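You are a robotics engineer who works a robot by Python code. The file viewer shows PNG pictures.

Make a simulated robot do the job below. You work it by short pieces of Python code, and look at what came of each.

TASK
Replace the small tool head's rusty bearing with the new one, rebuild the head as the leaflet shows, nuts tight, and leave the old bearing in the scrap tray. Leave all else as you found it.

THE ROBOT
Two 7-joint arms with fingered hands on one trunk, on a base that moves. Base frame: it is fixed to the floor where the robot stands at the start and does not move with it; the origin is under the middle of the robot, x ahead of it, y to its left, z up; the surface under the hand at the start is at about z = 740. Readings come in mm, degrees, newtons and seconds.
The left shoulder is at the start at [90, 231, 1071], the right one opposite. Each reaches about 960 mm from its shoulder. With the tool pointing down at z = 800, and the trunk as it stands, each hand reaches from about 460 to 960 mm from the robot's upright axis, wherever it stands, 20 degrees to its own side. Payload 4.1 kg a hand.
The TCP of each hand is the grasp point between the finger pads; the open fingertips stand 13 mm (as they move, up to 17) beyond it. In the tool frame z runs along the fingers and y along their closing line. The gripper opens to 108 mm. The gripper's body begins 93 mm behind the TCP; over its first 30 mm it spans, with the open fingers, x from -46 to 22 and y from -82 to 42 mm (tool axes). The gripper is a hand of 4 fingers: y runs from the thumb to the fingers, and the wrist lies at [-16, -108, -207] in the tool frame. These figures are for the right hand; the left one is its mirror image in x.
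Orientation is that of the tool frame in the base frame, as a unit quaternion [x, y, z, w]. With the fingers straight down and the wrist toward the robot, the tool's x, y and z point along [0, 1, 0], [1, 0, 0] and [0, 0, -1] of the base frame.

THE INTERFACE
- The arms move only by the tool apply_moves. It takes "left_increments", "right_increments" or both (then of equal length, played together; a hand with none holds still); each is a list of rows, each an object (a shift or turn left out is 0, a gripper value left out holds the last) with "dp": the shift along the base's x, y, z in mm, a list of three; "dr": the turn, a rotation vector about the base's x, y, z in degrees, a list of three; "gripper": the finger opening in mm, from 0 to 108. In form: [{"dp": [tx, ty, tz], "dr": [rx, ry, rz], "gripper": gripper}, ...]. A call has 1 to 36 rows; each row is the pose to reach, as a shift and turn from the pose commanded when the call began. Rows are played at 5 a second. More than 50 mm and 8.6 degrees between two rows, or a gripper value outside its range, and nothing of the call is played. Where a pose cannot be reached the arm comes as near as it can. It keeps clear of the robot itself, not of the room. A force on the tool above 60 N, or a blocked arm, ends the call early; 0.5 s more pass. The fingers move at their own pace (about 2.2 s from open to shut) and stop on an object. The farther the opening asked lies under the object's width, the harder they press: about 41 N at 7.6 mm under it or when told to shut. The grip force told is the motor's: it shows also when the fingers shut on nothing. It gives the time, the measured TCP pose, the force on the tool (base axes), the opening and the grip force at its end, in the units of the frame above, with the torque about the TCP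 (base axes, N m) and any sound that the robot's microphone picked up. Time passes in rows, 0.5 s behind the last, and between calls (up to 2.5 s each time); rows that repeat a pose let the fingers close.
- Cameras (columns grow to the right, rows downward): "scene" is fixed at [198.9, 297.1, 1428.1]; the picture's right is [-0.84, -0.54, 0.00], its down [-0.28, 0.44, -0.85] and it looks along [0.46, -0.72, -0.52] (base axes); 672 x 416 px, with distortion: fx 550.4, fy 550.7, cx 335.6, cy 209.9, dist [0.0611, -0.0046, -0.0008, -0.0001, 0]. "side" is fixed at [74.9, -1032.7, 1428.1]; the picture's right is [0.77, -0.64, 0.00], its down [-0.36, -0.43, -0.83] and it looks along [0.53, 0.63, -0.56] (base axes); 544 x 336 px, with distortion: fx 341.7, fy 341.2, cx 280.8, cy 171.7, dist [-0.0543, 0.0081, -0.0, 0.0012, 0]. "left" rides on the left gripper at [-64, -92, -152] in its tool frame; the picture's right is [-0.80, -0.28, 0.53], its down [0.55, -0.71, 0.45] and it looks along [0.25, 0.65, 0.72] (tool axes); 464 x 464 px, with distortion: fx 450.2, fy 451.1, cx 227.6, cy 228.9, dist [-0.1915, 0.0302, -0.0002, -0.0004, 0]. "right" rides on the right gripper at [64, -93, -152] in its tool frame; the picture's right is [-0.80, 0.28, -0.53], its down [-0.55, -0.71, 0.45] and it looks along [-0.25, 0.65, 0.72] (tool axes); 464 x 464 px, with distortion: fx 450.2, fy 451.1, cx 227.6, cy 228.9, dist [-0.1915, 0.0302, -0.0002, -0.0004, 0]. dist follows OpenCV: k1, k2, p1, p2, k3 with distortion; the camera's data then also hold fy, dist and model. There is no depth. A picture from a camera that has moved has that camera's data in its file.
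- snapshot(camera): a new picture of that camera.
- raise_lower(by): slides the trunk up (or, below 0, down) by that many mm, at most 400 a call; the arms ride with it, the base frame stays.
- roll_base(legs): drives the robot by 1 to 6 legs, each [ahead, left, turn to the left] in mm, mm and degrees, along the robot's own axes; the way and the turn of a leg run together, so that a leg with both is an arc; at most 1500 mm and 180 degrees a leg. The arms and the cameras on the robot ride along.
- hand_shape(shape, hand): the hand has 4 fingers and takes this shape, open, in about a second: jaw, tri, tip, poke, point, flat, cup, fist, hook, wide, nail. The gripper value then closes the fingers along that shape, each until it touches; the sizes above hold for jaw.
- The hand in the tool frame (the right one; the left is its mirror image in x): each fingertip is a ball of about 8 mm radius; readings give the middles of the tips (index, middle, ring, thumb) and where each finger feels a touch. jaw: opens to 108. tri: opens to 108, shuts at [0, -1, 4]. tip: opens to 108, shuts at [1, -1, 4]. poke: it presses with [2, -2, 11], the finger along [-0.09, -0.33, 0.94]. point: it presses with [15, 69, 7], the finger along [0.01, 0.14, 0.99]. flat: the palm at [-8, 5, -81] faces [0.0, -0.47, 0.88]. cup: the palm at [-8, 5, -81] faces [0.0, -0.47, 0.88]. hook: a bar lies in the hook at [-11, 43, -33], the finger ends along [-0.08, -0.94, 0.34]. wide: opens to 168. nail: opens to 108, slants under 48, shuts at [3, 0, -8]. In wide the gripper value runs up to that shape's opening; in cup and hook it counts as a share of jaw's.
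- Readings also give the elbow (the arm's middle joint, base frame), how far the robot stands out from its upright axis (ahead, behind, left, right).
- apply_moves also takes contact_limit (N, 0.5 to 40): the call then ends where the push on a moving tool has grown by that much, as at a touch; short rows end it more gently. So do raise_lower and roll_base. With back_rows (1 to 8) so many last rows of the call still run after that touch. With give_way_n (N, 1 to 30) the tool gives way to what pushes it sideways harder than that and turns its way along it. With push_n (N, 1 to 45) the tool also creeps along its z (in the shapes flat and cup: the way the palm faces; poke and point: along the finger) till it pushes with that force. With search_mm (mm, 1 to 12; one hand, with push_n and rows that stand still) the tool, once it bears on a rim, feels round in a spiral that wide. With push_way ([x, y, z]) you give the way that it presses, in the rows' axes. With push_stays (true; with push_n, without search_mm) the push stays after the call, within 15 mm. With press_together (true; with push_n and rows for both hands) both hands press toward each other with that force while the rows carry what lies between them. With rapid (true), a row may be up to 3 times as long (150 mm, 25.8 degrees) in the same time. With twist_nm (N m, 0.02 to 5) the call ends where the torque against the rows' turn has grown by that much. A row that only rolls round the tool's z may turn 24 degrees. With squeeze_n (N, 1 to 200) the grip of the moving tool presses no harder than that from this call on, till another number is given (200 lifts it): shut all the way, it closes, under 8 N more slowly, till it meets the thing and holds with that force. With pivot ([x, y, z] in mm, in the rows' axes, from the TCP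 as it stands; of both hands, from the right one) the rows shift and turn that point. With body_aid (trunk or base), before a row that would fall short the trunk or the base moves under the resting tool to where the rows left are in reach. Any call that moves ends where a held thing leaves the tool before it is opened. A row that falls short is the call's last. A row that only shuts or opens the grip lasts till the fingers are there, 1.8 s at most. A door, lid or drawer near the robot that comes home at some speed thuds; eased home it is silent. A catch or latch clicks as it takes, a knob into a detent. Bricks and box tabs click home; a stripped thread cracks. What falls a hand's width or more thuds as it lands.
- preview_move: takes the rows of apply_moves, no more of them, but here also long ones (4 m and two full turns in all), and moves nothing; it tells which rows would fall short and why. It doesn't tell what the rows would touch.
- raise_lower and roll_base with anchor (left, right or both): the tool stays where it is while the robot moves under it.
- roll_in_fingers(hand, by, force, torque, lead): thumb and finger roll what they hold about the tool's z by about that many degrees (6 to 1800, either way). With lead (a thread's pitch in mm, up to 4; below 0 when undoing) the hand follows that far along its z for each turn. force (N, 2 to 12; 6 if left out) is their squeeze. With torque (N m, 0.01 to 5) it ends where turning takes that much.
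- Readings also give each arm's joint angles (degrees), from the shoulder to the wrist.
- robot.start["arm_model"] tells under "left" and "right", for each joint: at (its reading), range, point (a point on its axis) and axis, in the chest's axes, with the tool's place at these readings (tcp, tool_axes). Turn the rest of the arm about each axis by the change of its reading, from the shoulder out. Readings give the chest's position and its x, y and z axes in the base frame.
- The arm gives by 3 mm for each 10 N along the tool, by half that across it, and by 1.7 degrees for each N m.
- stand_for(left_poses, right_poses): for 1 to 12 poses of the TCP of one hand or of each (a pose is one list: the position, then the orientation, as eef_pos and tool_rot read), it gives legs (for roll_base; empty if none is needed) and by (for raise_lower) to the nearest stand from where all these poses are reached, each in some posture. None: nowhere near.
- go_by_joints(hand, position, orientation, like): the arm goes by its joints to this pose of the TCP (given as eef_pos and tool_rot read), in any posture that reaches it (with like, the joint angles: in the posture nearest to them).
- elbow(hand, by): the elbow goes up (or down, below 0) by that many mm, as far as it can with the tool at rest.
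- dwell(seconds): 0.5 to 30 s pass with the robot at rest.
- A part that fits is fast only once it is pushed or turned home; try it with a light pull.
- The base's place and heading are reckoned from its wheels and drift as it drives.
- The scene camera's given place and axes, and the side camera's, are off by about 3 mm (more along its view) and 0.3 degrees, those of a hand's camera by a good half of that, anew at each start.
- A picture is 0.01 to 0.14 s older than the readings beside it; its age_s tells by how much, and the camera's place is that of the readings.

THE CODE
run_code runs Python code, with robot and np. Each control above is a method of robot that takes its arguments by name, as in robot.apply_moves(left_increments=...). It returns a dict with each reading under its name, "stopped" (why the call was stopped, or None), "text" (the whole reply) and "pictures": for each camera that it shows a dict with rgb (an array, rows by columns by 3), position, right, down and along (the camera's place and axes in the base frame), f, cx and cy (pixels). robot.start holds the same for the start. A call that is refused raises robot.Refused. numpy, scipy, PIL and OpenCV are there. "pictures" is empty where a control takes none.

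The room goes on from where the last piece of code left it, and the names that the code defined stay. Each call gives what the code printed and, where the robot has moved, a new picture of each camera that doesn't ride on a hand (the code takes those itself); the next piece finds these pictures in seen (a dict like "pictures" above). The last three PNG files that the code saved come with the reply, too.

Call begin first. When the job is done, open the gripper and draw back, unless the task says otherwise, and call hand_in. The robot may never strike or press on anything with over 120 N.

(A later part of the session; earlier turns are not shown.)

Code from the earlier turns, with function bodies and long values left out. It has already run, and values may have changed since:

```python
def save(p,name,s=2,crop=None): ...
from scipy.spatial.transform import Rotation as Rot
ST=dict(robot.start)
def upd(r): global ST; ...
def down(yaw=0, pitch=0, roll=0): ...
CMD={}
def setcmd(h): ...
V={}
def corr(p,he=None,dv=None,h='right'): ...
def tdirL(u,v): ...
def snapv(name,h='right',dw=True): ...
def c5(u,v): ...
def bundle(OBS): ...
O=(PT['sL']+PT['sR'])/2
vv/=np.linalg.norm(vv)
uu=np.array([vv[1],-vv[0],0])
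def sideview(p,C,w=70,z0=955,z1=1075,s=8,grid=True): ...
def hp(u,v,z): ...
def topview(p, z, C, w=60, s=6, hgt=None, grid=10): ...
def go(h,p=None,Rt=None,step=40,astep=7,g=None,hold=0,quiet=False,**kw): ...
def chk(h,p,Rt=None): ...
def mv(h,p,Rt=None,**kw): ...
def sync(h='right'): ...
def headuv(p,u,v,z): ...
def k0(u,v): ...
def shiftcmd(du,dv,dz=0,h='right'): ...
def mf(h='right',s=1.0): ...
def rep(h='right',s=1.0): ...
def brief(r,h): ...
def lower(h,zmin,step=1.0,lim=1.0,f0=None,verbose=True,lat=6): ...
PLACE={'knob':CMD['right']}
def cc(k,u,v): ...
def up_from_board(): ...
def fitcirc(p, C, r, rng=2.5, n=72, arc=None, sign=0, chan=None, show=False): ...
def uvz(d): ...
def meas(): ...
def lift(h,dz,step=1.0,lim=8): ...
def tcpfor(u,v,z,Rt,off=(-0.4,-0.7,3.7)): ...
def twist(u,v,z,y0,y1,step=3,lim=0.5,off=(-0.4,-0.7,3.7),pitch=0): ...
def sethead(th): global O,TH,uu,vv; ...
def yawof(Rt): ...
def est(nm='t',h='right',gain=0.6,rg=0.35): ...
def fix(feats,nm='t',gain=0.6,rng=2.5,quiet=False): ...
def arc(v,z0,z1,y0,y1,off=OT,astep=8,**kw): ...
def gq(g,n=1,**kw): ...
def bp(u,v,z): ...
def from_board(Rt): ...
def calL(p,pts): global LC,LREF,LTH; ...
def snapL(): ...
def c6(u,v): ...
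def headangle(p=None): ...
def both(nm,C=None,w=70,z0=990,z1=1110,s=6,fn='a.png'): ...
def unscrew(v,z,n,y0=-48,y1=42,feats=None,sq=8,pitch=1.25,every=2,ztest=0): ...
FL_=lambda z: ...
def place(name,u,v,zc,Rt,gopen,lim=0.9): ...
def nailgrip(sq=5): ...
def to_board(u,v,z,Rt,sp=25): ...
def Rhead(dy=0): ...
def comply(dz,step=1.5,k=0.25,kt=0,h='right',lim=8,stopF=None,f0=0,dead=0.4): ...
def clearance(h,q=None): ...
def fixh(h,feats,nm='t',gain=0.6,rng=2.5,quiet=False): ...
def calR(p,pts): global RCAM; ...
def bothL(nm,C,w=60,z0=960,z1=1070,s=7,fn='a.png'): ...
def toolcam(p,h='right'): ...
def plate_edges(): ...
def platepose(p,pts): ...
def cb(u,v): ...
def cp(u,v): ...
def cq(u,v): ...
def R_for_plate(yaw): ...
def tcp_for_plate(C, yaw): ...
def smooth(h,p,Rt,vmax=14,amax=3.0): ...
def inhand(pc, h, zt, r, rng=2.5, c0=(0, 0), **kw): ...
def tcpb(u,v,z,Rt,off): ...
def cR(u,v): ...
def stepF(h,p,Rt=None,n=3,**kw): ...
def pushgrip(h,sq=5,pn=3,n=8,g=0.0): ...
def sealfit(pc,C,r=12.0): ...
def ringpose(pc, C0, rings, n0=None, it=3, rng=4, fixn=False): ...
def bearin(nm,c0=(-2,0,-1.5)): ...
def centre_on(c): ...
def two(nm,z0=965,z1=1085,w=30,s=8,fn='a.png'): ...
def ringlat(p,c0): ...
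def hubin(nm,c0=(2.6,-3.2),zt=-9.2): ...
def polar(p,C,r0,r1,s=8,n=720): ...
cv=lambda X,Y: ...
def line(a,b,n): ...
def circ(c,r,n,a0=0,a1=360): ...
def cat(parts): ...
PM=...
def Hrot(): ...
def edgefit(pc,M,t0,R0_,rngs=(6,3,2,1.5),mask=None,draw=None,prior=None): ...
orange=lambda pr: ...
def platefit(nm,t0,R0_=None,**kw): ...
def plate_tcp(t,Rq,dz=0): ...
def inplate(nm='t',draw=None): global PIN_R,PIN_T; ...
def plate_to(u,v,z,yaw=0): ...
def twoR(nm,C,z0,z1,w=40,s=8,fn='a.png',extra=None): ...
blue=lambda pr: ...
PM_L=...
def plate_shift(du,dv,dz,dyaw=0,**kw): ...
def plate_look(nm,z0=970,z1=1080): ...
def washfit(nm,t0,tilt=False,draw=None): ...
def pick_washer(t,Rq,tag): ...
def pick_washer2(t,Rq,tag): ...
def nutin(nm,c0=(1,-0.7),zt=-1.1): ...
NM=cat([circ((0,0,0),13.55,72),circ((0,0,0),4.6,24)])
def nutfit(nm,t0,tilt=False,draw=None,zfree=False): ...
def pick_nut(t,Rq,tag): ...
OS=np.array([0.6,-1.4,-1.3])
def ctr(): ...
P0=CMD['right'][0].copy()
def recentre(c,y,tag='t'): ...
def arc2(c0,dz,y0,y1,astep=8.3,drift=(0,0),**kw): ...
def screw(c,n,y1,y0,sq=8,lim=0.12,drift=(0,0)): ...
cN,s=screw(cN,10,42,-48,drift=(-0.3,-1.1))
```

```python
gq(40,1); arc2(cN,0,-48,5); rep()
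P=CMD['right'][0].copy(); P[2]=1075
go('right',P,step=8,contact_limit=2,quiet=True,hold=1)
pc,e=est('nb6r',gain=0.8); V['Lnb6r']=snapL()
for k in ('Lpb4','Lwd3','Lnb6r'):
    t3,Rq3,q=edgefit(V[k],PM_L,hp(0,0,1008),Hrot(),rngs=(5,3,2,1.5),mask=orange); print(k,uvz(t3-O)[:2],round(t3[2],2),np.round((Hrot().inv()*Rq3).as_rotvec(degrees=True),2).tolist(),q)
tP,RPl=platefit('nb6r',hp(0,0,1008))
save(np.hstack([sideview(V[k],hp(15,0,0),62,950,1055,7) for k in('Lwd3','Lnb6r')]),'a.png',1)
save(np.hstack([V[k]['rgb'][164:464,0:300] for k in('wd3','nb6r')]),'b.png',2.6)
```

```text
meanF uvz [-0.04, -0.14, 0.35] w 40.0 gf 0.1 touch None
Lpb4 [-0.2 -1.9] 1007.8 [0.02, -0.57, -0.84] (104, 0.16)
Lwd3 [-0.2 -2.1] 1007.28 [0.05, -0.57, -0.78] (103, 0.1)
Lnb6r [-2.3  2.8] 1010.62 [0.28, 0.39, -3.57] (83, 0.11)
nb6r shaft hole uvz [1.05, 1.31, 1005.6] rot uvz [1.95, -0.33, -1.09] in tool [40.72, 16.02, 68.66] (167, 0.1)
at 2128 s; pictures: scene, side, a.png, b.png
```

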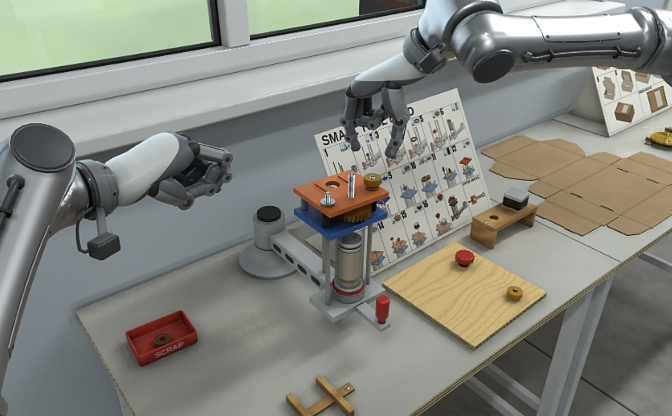

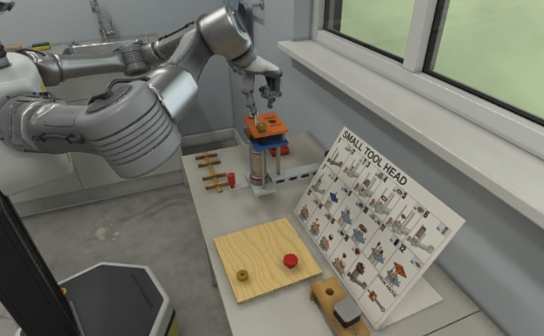

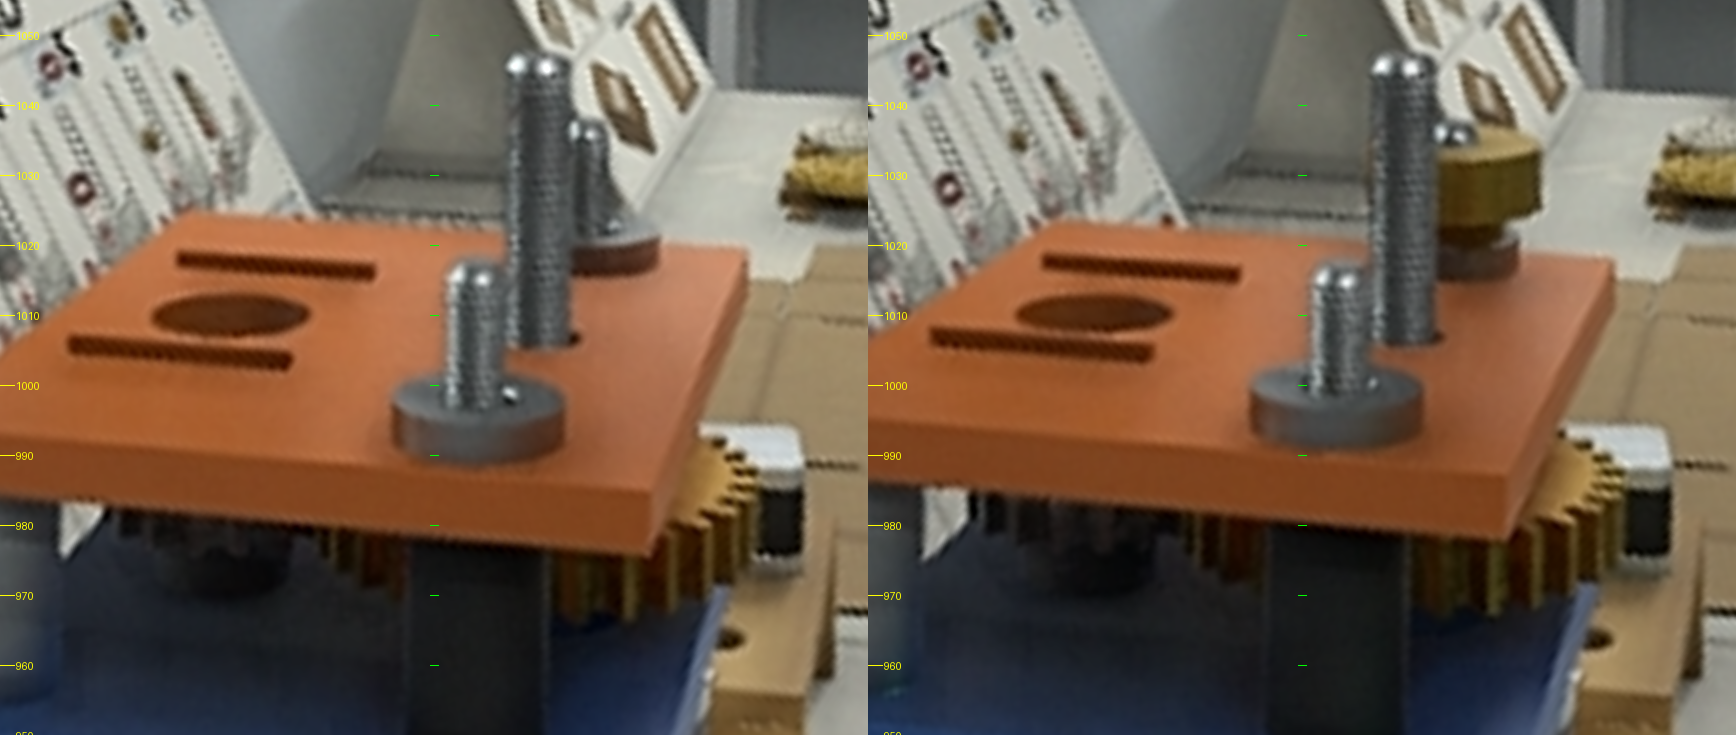

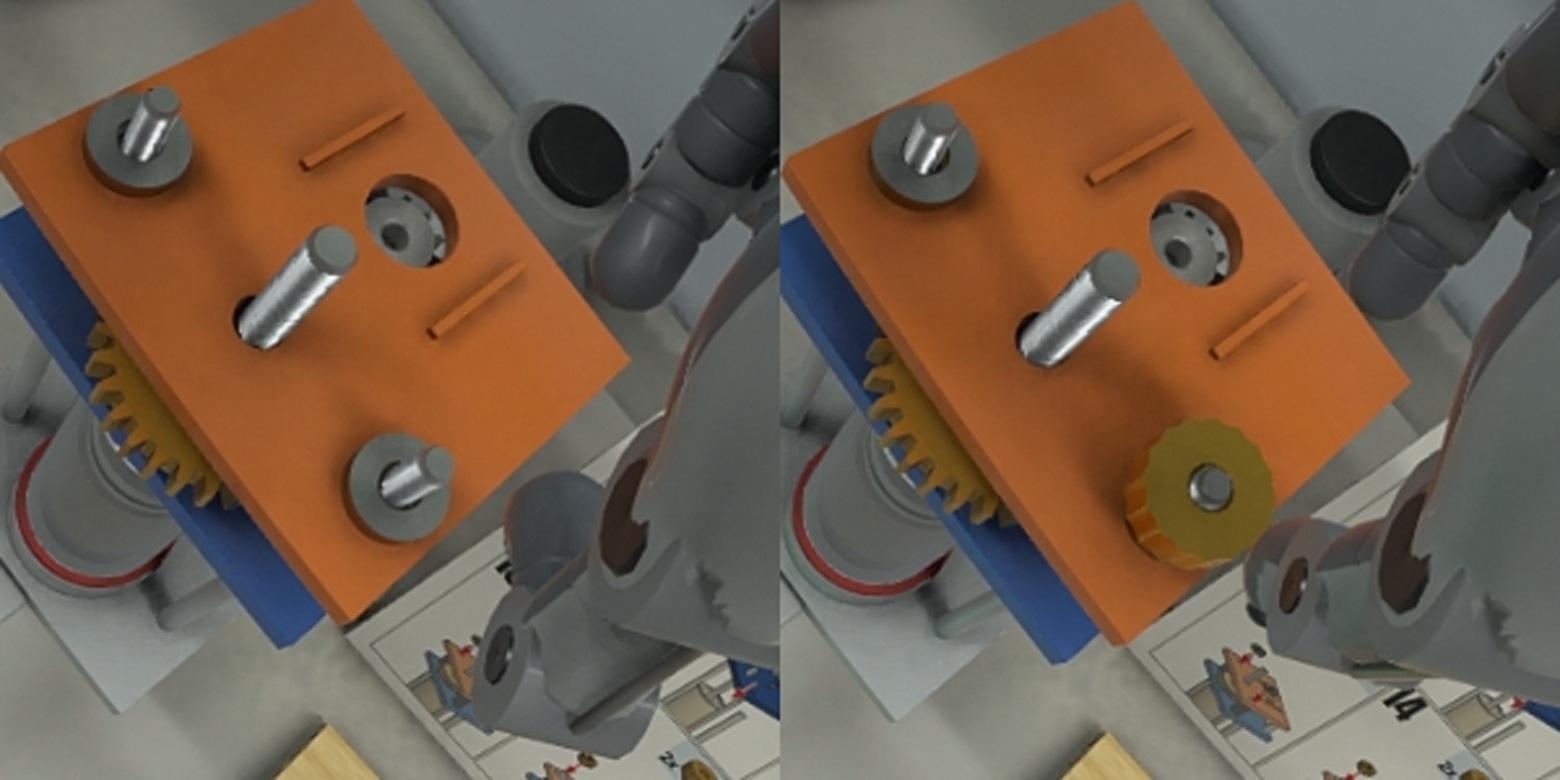

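```python
for k in ('p0','wR_held','pb4','wd3','nb6r'):
    pc=corr(V[k])
    try:
        t,Rq,q=edgefit(pc,PM,hp(0,0,1008),Hrot(),mask=orange); mh=t+Rq.apply([46,0,0])
        b=fitcirc(pc,hp(45.5,0,998.5+t[2]-1008.2),3.2,2.0); b=fitcirc(pc,hp(b[0],b[1],998.5+t[2]-1008.2),b[2],1.0)
        print(k,'plate',np.round(uvz(t-O)[:2],2).tolist(),round(t[2],2),np.round((Hrot().inv()*Rq).as_rotvec(degrees=True),2).tolist(),'motor hole',np.round(uvz(mh-O)[:2],2).tolist(),round(mh[2],2),'bore',np.round(b,2).tolist())
    except Exception as ex: print(k,ex)
print([k for k in V if k[0]=='L'])
save(np.hstack([sideview(V[k],hp(0,-44,0),22,995,1040,12) for k in('LnR_tight','Lnb6r')]),'a.png',1)
save(np.hstack([topview(corr(V[k]),998.5,hp(46,0,0),18,14,grid=5) for k in('p0','pb4','nb6r')]),'b.png',1)
```

```text
p0 plate [-0.65, 0.08] 1007.94 [0.01, 0.33, 0.21] motor hole [45.35, 0.25] 1007.67 bore [44.67, 0.11, 3.55, 0.93]
wR_held plate [-1.46, 0.9] 1006.82 [-0.05, -0.26, 0.54] motor hole [44.54, 1.34] 1007.03 bore [43.92, 0.92, 3.53, 1.0]
pb4 plate [0.03, 1.24] 1007.29 [0.01, 0.06, -0.62] motor hole [46.03, 0.74] 1007.24 bore [46.09, 1.22, 3.55, 1.0]
wd3 plate [-0.32, 0.83] 1006.55 [0.05, -0.2, -0.47] motor hole [45.67, 0.45] 1006.71 bore [45.68, 0.53, 3.55, 1.0]
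nb6r plate [1.05, 1.31] 1005.6 [1.95, -0.33, -1.09] motor hole [47.04, 0.42] 1005.86 bore [46.84, 0.75, 3.52, 1.0]
['L1', 'Lk0', 'Lk1', 'Lk2', 'Lk3', 'Lt', 'Lm1', 'Lmotor_grip', 'Lm2', 'Lm3', 'Ln0', 'LnR_tight', 'Ln1', 'Ln2', 'Ln3', 'LnR_held', 'L2', 'Lnl0', 'Lw0', 'Lw1', 'Lw2', 'Lw3', 'LwR_held', 'Lp0', 'Lp1', 'Lp2', 'Lp3', 'Lp4', 'Lp5', 'La', 'Lb', 'Lc', 'Ld', 'L3', 'Lpb0', 'Lpb1', 'Lpb2', 'Lpb3', 'Lpb4', 'Lwb0', 'Lwb1', 'Lwb2', 'Lwb3', 'Lwd0', 'Lwd2', 'Lwd3', 'Lnb0r', 'Lnb1r', 'Lnb2r', 'Lnb3r', 'Lnb4r', 'Lnb5r', 'Lnb6r']
at 2128 s; pictures: a.png, b.png
```

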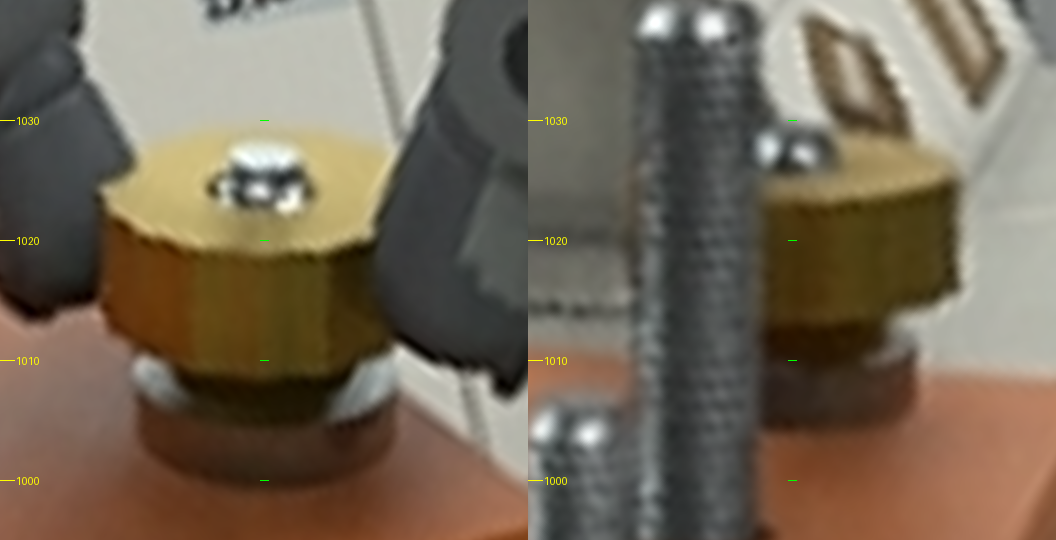

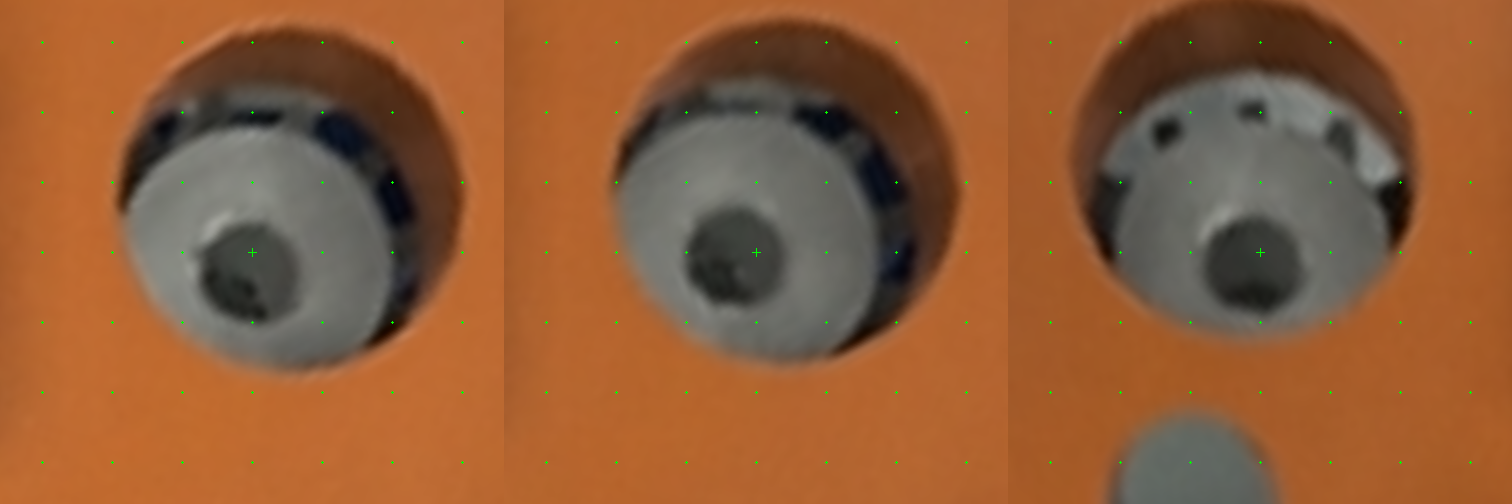

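```python
def unscrew2(c,n,y0,y1,sq=12,drift=(0,0)):
    for i in range(n):
        gq(40,1)
        if not arc2(c,0,yawof(CMD['right'][1]),y0): return c,'stop'
        d=recentre(c,y0)
        gq(0,1,squeeze_n=sq)
        if ST['right_gripper_force']<0.6*sq: gq(0,2)
        dz=1.25*(y1-y0)/360; T=[]
        cc=c.copy()
        for a,b in ((y0,y0+10),(y0+10,y0+25),(y0+25,y1)):
            ok=arc2(cc,1.25*(b-a)/360,a,b,drift=np.array(drift)*(b-a)/(y1-y0)); cc=ctr(); T.append(ST['right_wrist_torque'][2])
        f=uvz(mf('right',0.5)); c=c+[0,0,dz]; print(f"z={c[2]:.2f} fix={d} T={T} F={np.round(f,1).tolist()}")
    return c,'on'
def platetilt(nm):
    V[nm]=snapL(); 
    t3,Rq3,q=edgefit(V[nm],PM_L,hp(0,0,1008),Rot.from_rotvec(uu*np.radians(platetilt.last))*Hrot(),rngs=(4,3,2,1.5),mask=orange,prior=[0.3,0.3,0,0,0,0.5]); rv=(Hrot().inv()*Rq3).as_rotvec(degrees=True); platetilt.last=rv[0]
    print(nm,np.round(uvz(t3-O)[:2],2).tolist(),round(t3[2],2),np.round(rv,2).tolist(),q)
platetilt.last=1.9; platetilt('Lx0')
go('right',cN-down(5).apply(OS)+[0,0,12],down(5),step=10,quiet=True,hold=1)
pc,e=est(gain=0.5); t,tt=nutfit('t',cN); shiftcmd(-(t-cN)@uu,-(t-cN)@vv)
go('right',cN-down(5).apply(OS),down(5),step=4,quiet=True,contact_limit=2)
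cN,s=unscrew2(cN,2,-48,42,drift=(0.5,1.2)); gq(40,1); platetilt('Lx1')
save(np.hstack([sideview(V[k],hp(15,0,0),62,950,1055,7) for k in('Lwd3','Lx1')]),'a.png',1)
```

```text
Lx0 [0.83, -2.26] 1007.31 [1.78, -0.51, -1.24] (99, 0.09)
t uvz [1.02, -42.88, 1025.09] tool [0.39, -0.19, 11.08] tilt uv [-0.0, -0.0] (90, 0.31)
z=1025.40 fix=[-0.7, 0.0, 1.5] T=[-0.06, -0.06, -0.01] F=[-0.0, -2.1, 0.4]
z=1025.71 fix=[-0.1, -1.3, 1.3] T=[-0.03, -0.01, -0.02] F=[2.5, 0.4, 0.0]
Lx1 [0.39, -1.78] 1006.84 [0.69, -0.69, -1.11] (91, 0.1)
at 2153 s; pictures: scene, side, a.png
```

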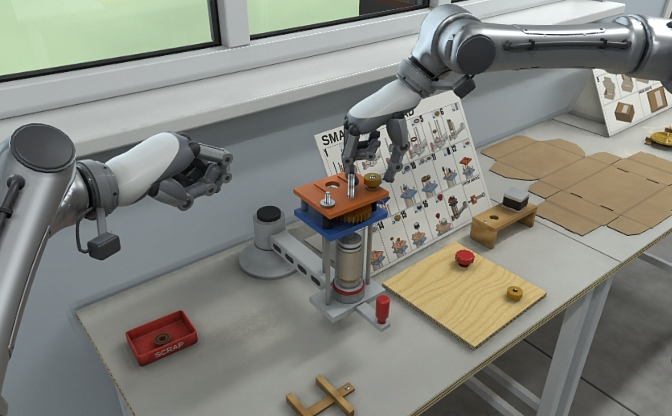

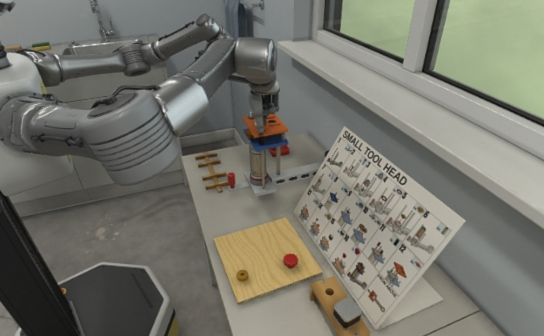

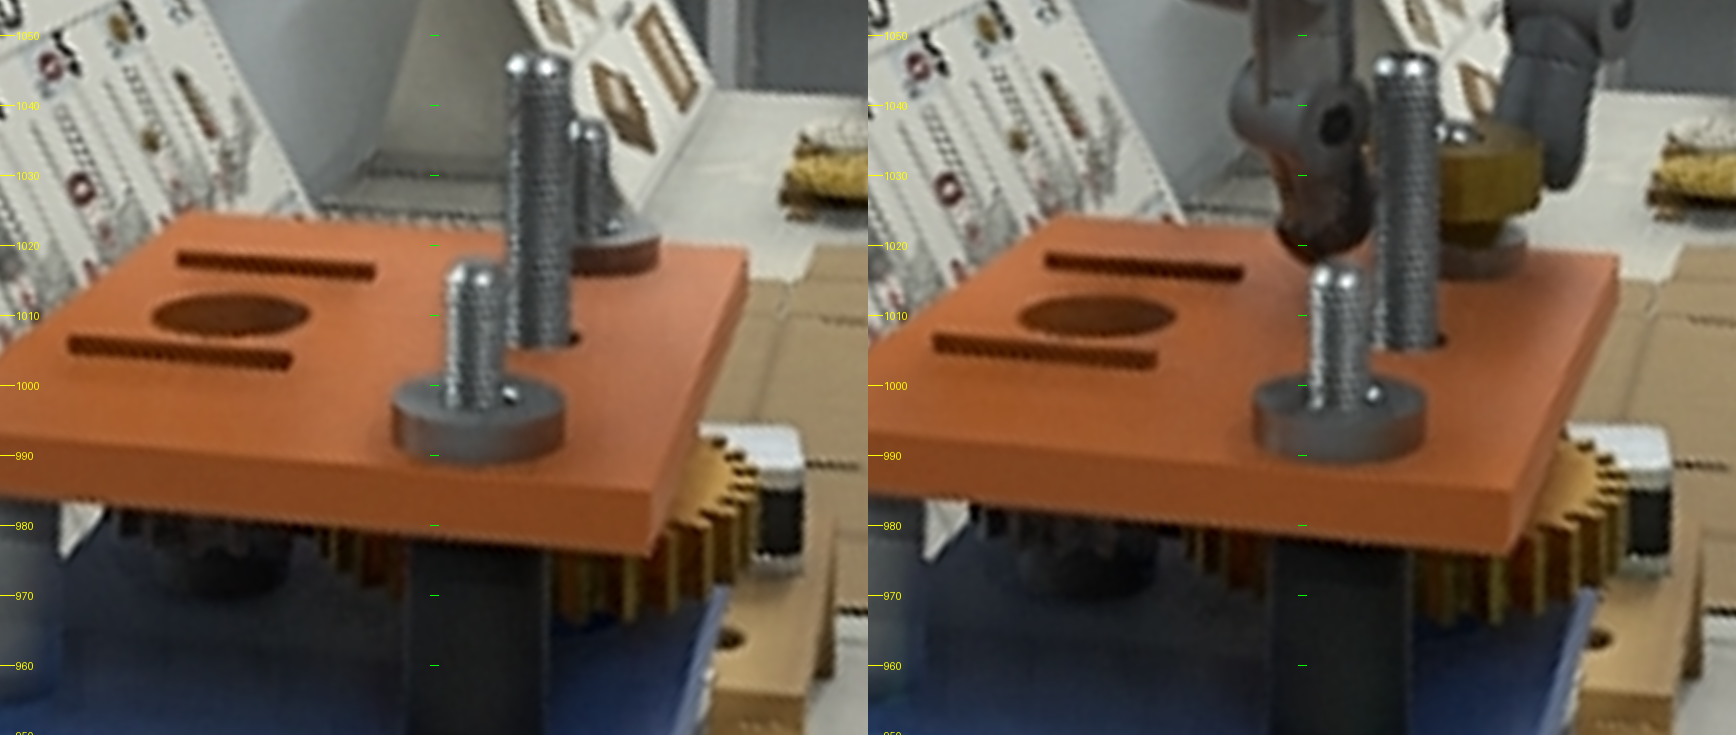

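```python
cNR=cN.copy()
P=CMD['right'][0].copy(); P[2]=1080
go('right',P,step=8,contact_limit=2,quiet=True)
smooth('right',bp(-50,-170,1085),down(36),vmax=28,amax=5); gq(44,1)
P,_=PLACE['nL']; Rq=down(36)
smooth('right',np.r_[P[:2]+[0,3],800],Rq,vmax=26,amax=5); print(ST['right_joint angles'])
pc,e=est('nc0l',gain=1); print(e)
t0=np.r_[(P+down(42).apply([3.4,2.4,0]))[:2],767.8]; a=fitcirc(pc,t0,13.55,4); t,tt=nutfit('nc0l',hp(a[0],a[1],767.8),draw='b.png'); print(a)
assert a[3]>0.6
ONt=pick_nut(t,Rq,'nc')
a=nutin('nc5',(0.3,-1.3),-1.3)
```

```text
[56.1, 120.3, -95.2, 119.3, 146.4, -23.0, -70.5]
[ 0.2 -0.7  0.4]
nc0l uvz [-141.49, -286.32, 767.8] tool [2.26, -1.0, 32.6] tilt uv [-0.0, 0.0] (91, 0.38)
[-141.4 -286.3   13.6    0.8]
nc1 uvz [-140.89, -286.31, 767.8] tool [-0.78, -0.6, 8.82] tilt uv [0.0, -0.0] (95, 0.4)
nc2 uvz [-142.27, -285.33, 767.8] tool [2.06, -0.52, -1.0] tilt uv [0.0, 0.0] (87, 0.33)
[-1.  -0.2  1. ]
nc2 uvz [-141.44, -285.35, 767.8] tool [-0.18, -0.33, -1.3] tilt uv [-0.0, -0.0] (92, 0.32)
grip->0: w=23.4 gf=7.9 F=[0.7, -0.1, 0.0] tips=[[0.3, 18.0, 4.2], [-9.1, -4.3, -60.0], [-27.3, -5.8, -68.7], [-1.2, -20.9, 2.5]] {'right_touch': [[1.1, 11.9, 4.5], None, None, [-2.4, -15.0, 3.1]]}
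meanF uvz [-0.16, 0.13, 0.08] w 25.0 gf 8.7 touch [[2.2, 12.1, 3.5], None, None, [-1.9, -15.2, 2.9]]
nc4 uvz [-143.05, -286.01, 769.51] tool [0.74, -1.81, -3.01] tilt uv [0.1, 0.1] (76, 0.37)
768.5:(-0.1,-0.0,-0.1) 770.5:(0.2,0.1,-0.5) 772.5:(0.1,-0.2,-0.5)
meanF uvz [-0.2, -0.07, -0.3] w 24.6 gf 8.1 touch [[2.6, 12.3, 4.1], None, None, [-1.5, -15.3, 2.6]]
nc5 uvz [-142.44, -285.73, 774.58] tool [0.4, -1.22, -2.08] tilt uv [-0.1, 0.4] (77, 0.32)
nc5 rim [0.08, -0.63, -1.3, 13.58, 0.79] bore [0.35, -1.14, -1.3, 4.35, 0.92]
at 2175 s; pictures: scene, side, b.png, a.png
```

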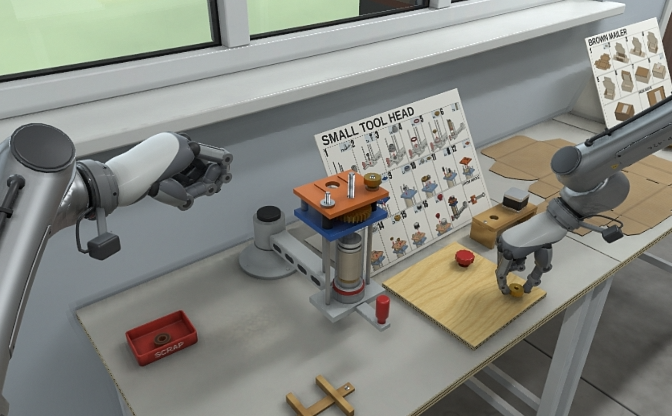

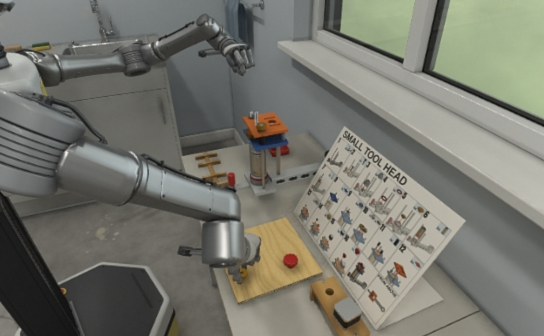

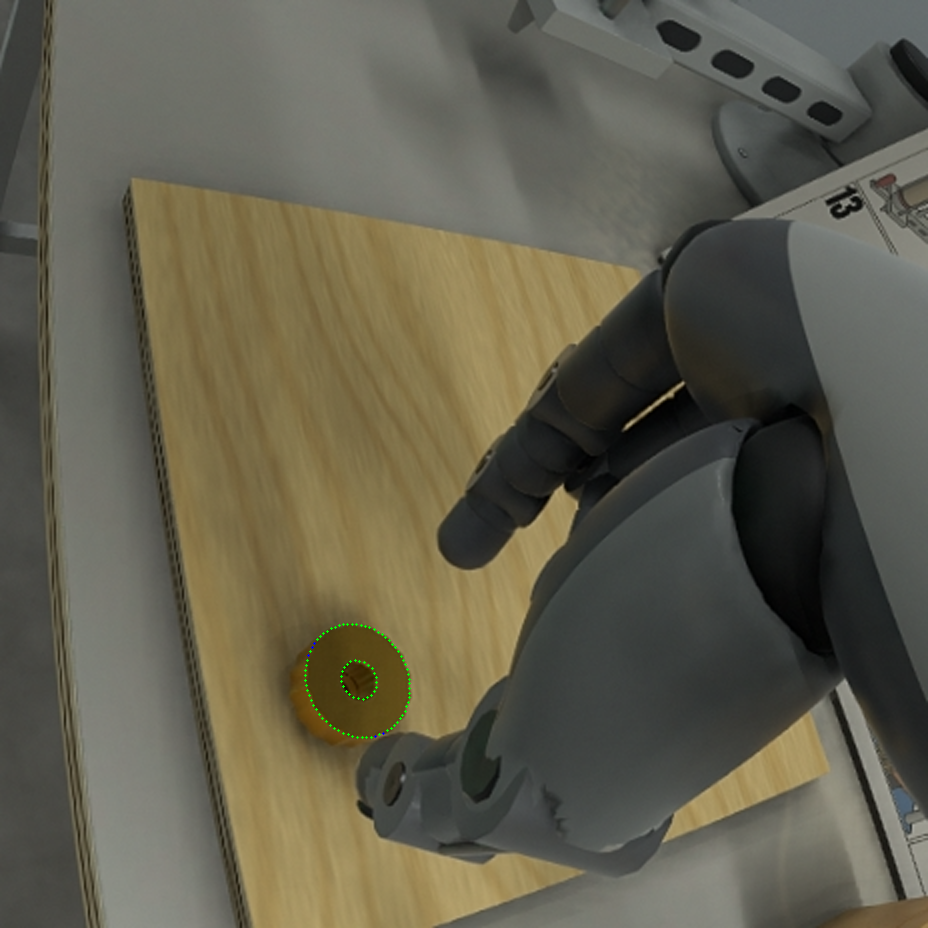

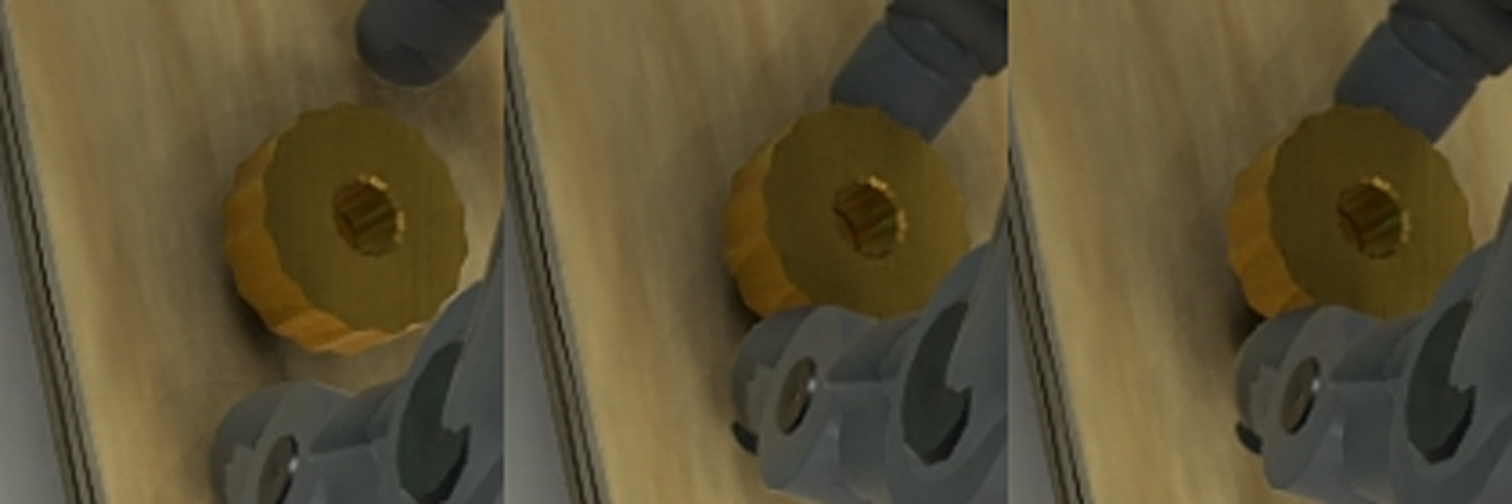

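```python
ONt=np.array([0.2,-0.9,-1.3]); Rq=down(36)
smooth('right',CMD['right'][0]+[0,0,70],Rq,vmax=14)
smooth('right',bp(-40,-150,1085),Rq,vmax=20)
smooth('right',tcpfor(0,44,1085,Rq,ONt),Rq,vmax=16)
smooth('right',tcpfor(0,44,1052,Rq,ONt),Rq,vmax=8); print(ST['right_joint angles'],ST['right_gripper_width'])
pc,e=est('nd0',gain=0.8); V['Lnd0']=snapL(); nutin('nd0',ONt[:2],-1.3); print(e)
twoR('nd0',hp(0,44,0),995,1070,w=30,s=11)
```

```text
[67.3, 86.9, -47.0, 124.2, 93.0, -63.1, 21.8] 24.8
nd0 rim [0.79, 0.2, -1.3, 13.0, 0.6] bore [0.31, -0.51, -1.3, 4.14, 0.86]
[ 0.9 -0.5 -1. ]
right uv [-0.98, -0.19] right uv [0.34, -0.94]
at 2189 s; pictures: scene, side, a.png
```

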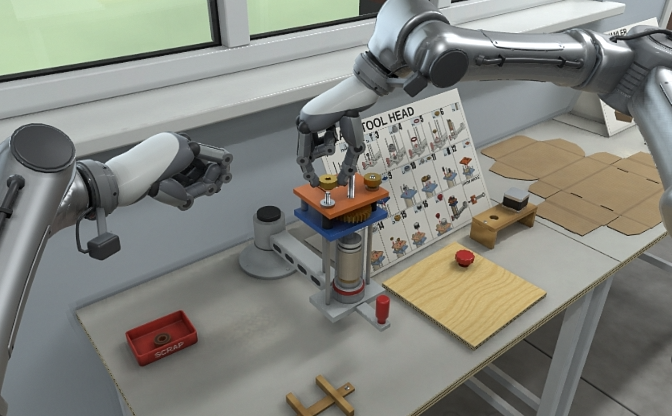

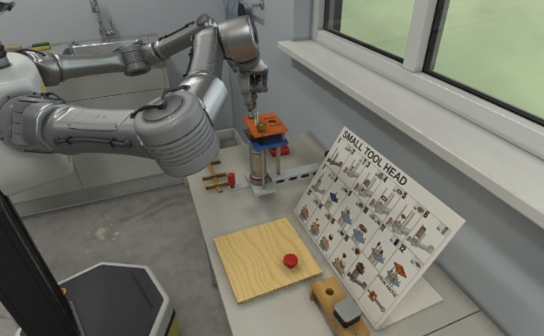

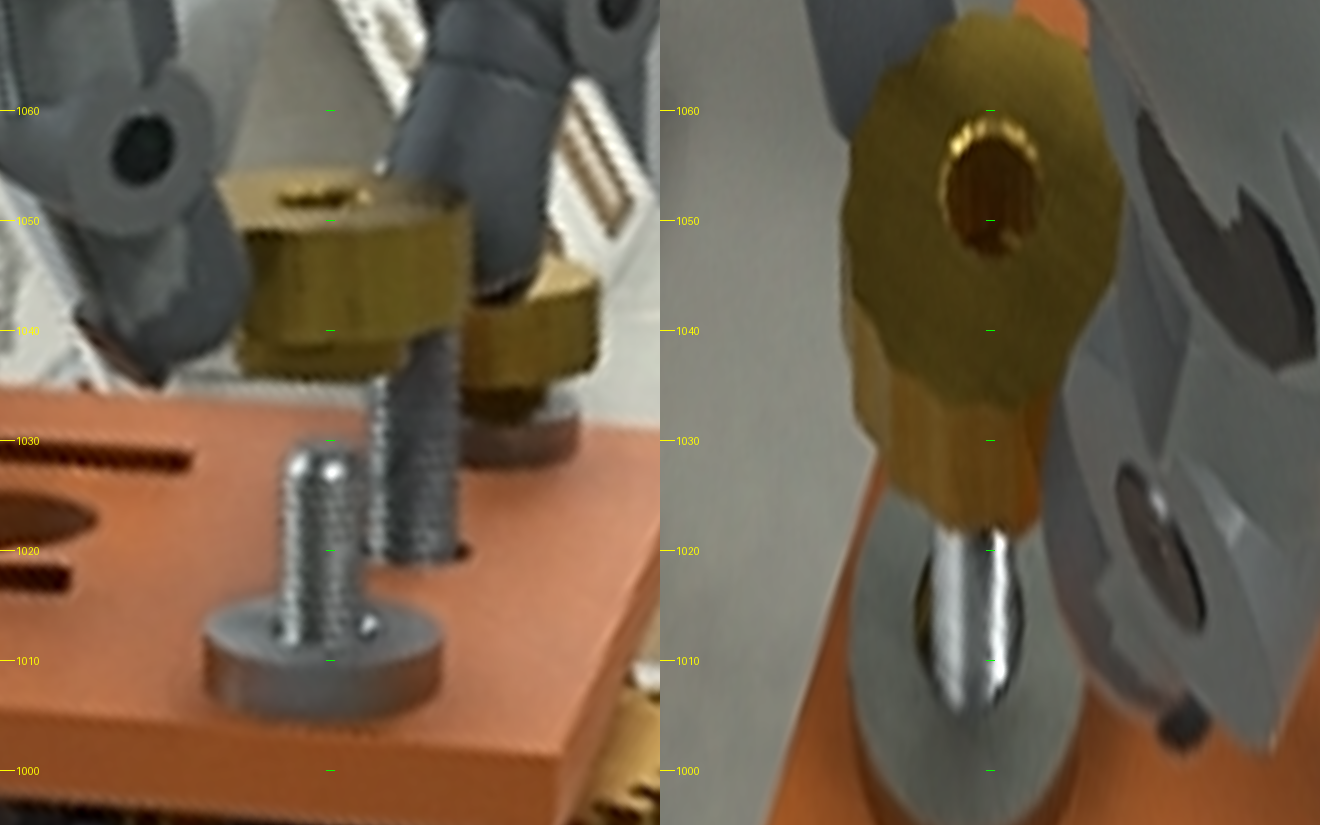

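```python
go('right',CMD['right'][0]+uu*(-0.15)+vv*0.75+[0,0,-4.5],step=3.5,quiet=True,hold=1)
snapv('nd1'); V['Lnd1']=snapL(); twoR('nd1',hp(0,44,0),995,1070,w=30,s=11,fn='b.png')
f=comply(-20,1.2,stopF=1.5,f0=-0.5,lim=5,dead=0.6)
print(CMD['right'][0],uvz(CMD['right'][0]+CMD['right'][1].apply(ONt)-O))
snapv('nd2'); V['Lnd2']=snapL(); nutin('nd2',ONt[:2],-1.3)
twoR('nd2',hp(0,44,0),995,1070,w=30,s=11)
```

```text
right uv [-0.98, -0.19] right uv [0.33, -0.94] 
1044.2:[0.1, -0.4, -0.3] 1043.0:[-0.3, 0.2, -0.8] 1041.8:[0.4, -0.0, -0.3] 1040.6:[-0.3, 0.3, -0.5] 1039.4:[0.6, 1.0, -0.5] 1038.2:[-0.0, -0.0, -0.5] 1037.0:[0.1, -0.5, -0.5] 1035.8:[-0.6, -0.4, -0.7] 1034.6:[-0.0, -0.1, -0.4] 1033.4:[-0.1, -0.1, -0.3] 1032.2:[-0.1, 0.2, -0.7] 1031.0:[0.6, 0.6, -0.3] 1029.8:[2.4, -0.6, -0.6] 1029.4:[0.3, -0.4, 0.2] 1028.2:[2.0, 0.1, 2.6] CONTACT
[ 586.5 -293.2 1028.2] [ 1.4 44.7 -0.1]
nd2 rim [-0.35, -0.03, -1.3, 13.53, 0.69] bore [-0.32, -0.56, -1.3, 4.29, 0.99]
right uv [-0.98, -0.19] right uv [0.34, -0.94]
at 2210 s; pictures: scene, side, b.png, a.png
```

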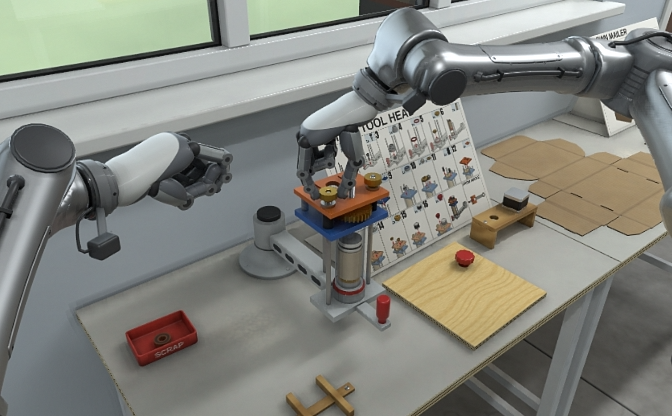

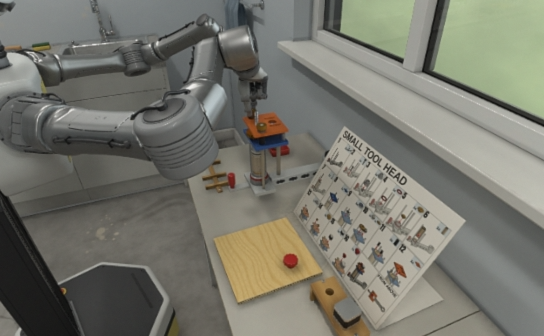

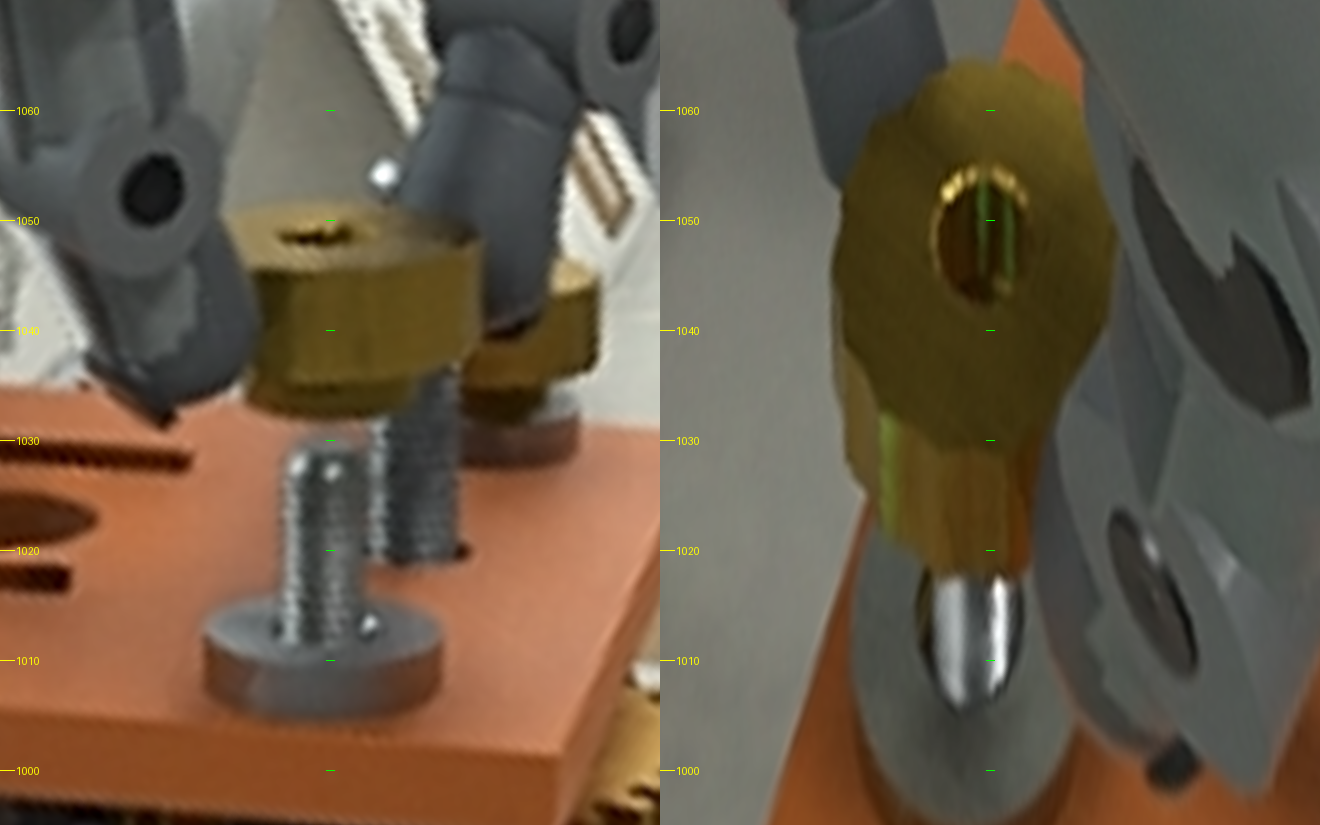

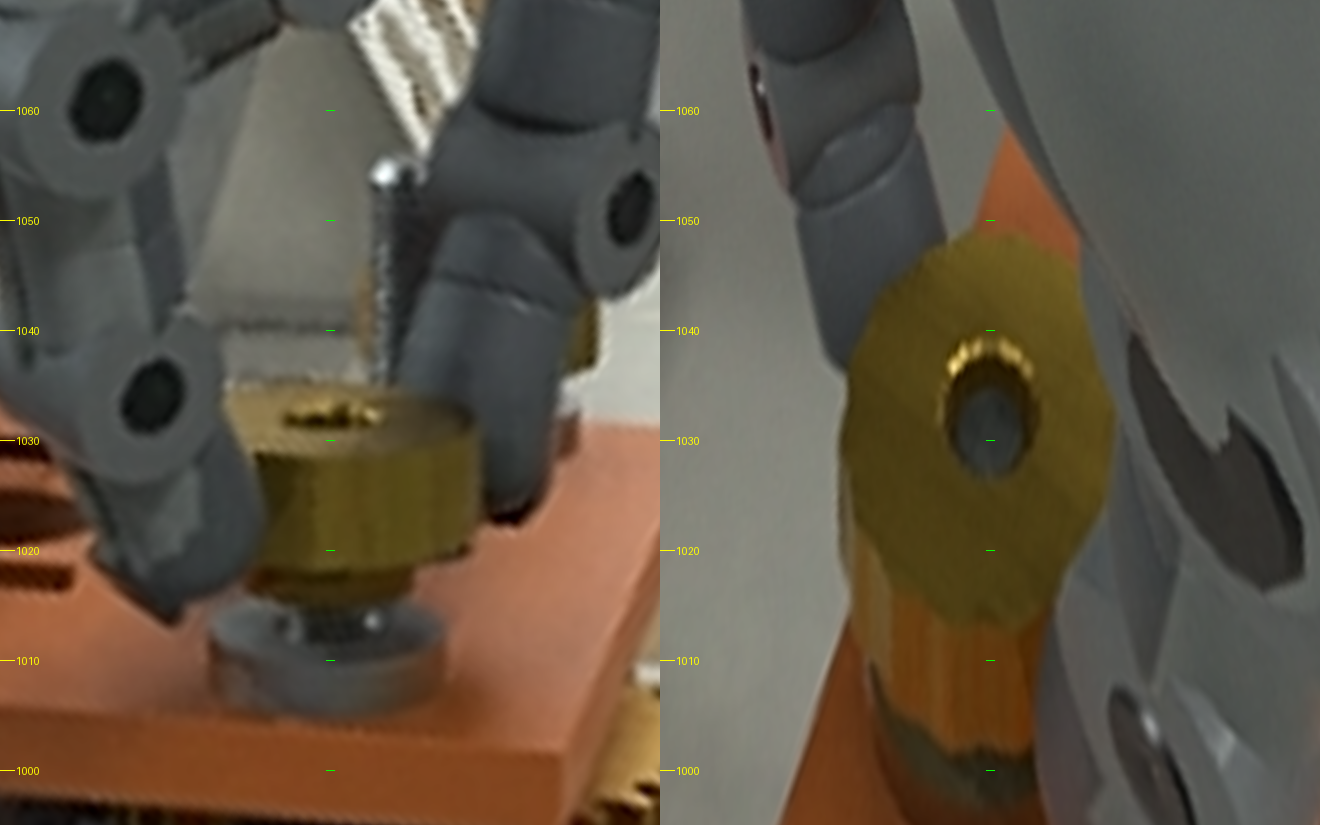

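```python
print(stepF('right',CMD['right'][0]+uu*(0.5)+[0,0,0.3],n=1))
for y0,y1 in ((36,8),(8,-21),(-21,-50)):
    ok=arc2(ctr(),-1.25*29/360,y0,y1,drift=(-0.15,-0.4)); f=uvz(mf('right',0.5)); print(y1,np.round(f,1).tolist(),ST['right_wrist_torque'],ST['right_gripper_width'],ST['right_joint angles'])
    if not ok: break
    if np.hypot(f[0],f[1])>1: go('right',CMD['right'][0]+0.25*(uu*f[0]+vv*f[1]),quiet=True)
P0=CMD['right'][0].copy()
for dz in (1.5,2.5,3.5):
    f=stepF('right',P0+[0,0,dz],n=1); print(dz,np.round(f,1).tolist())
    if f[2]<-2.2: break
go('right',P0+[0,0,0.5],quiet=True); rep(); caught=f[2]<-2.2
print(uvz(ctr()-O)[:2],ctr()[2])
if ok and caught:
    cN=ctr(); cN[2]=1030.4
    cN,s=screw(cN,13,36,-50,drift=(-0.4,-1.0)); print(s)
platetilt('Lx2')
both('nd3',hp(0,44,0),w=40,z0=990,z1=1060,s=9)
```

```text
[-0.2 -0.3  1.4]
8 [-0.2, -0.5, 2.2] [0.02, -0.01, 0.02] 24.2 [67.8, 85.0, -52.4, 131.9, 71.4, -72.2, 59.9]
-21 [-0.3, 2.2, 2.4] [-0.03, -0.05, 0.03] 23.9 [72.1, 78.2, -55.7, 133.8, 64.6, -94.5, 91.0]
-50 [0.2, 1.9, 0.6] [0.03, -0.03, 0.03] 23.9 [82.8, 72.1, -66.5, 130.5, 71.1, -110.4, 120.7]
1.5 [0.0, -1.0, -1.3]
2.5 [-1.6, -0.6, -1.9]
3.5 [-1.4, -1.1, -4.0]
meanF uvz [-0.5, -1.5, 0.38] w 24.8 gf 8.5 touch [[0.8, 11.7, 3.9], None, None, [-0.9, -14.1, 2.2]]
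[ 0.8 44.4] 1030.0372339281087
z=1030.10 fix=[0.9, 0.3, 1.1] w=24.1 T=0.02,0.01 F=[-1.3, -0.4, 0.0] drift=[-0.4, -1.0]
z=1029.80 fix=[-0.8, 0.3, 1.3] w=22.9 T=0.05,0.01 F=[-0.2, -1.5, -0.1] drift=[-0.6, -1.1]
z=1029.50 fix=[0.1, 0.2, 0.9] w=20.9 T=0.03,0.0 F=[0.6, -1.6, 0.3] drift=[-0.6, -1.3]
z=1029.21 fix=[-0.4, -0.5, 1.0] w=25.6 T=0.04,0.05 F=[0.8, 1.8, -0.3] drift=[-0.5, -1.5]
z=1028.91 fix=[-0.5, -0.9, 1.2] w=26.4 T=0.04,0.02 F=[0.4, 0.8, 0.5] drift=[-0.4, -1.3]
z=1028.61 fix=[0.5, -0.1, 1.0] w=21.4 T=0.01,0.01 F=[0.3, 1.5, 0.0] drift=[-0.4, -1.1]
z=1028.31 fix=[0.2, 0.1, 0.4] w=21.7 T=0.04,0.01 F=[1.2, 1.8, -0.1] drift=[-0.3, -0.9]
z=1028.01 fix=[0.9, 0.6, 0.5] w=23.3 T=0.02,0.02 F=[-1.2, -1.2, -0.0] drift=[-0.1, -0.6]
z=1027.71 fix=[-0.3, -0.6, 1.7] w=21.8 T=0.02,0.05 F=[-3.4, -1.1, 0.2] drift=[-0.3, -0.8]
z=1027.41 fix=[0.2, 1.7, 1.8] w=22.3 T=0.01,0.04 F=[2.1, -1.8, 0.2] drift=[-0.8, -1.0]
z=1027.12 fix=[0.7, -0.8, 0.7] w=24.7 T=0.06,0.02 F=[-2.4, -0.2, -0.2] drift=[-0.5, -1.3]
z=1026.82 fix=[-1.3, 0.1, 1.4] w=22.9 T=0.01,0.02 F=[0.8, -0.5, 0.4] drift=[-0.9, -1.3]
z=1026.52 fix=[1.0, 0.2, -0.2] w=22.7 T=0.0,0.03 F=[0.1, -1.6, 0.3] drift=[-0.8, -1.4]
on
Lx2 [-0.12, -1.63] 1007.06 [0.65, -0.68, -1.01] (88, 0.09)
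at 2355 s; pictures: scene, side, a.png
```

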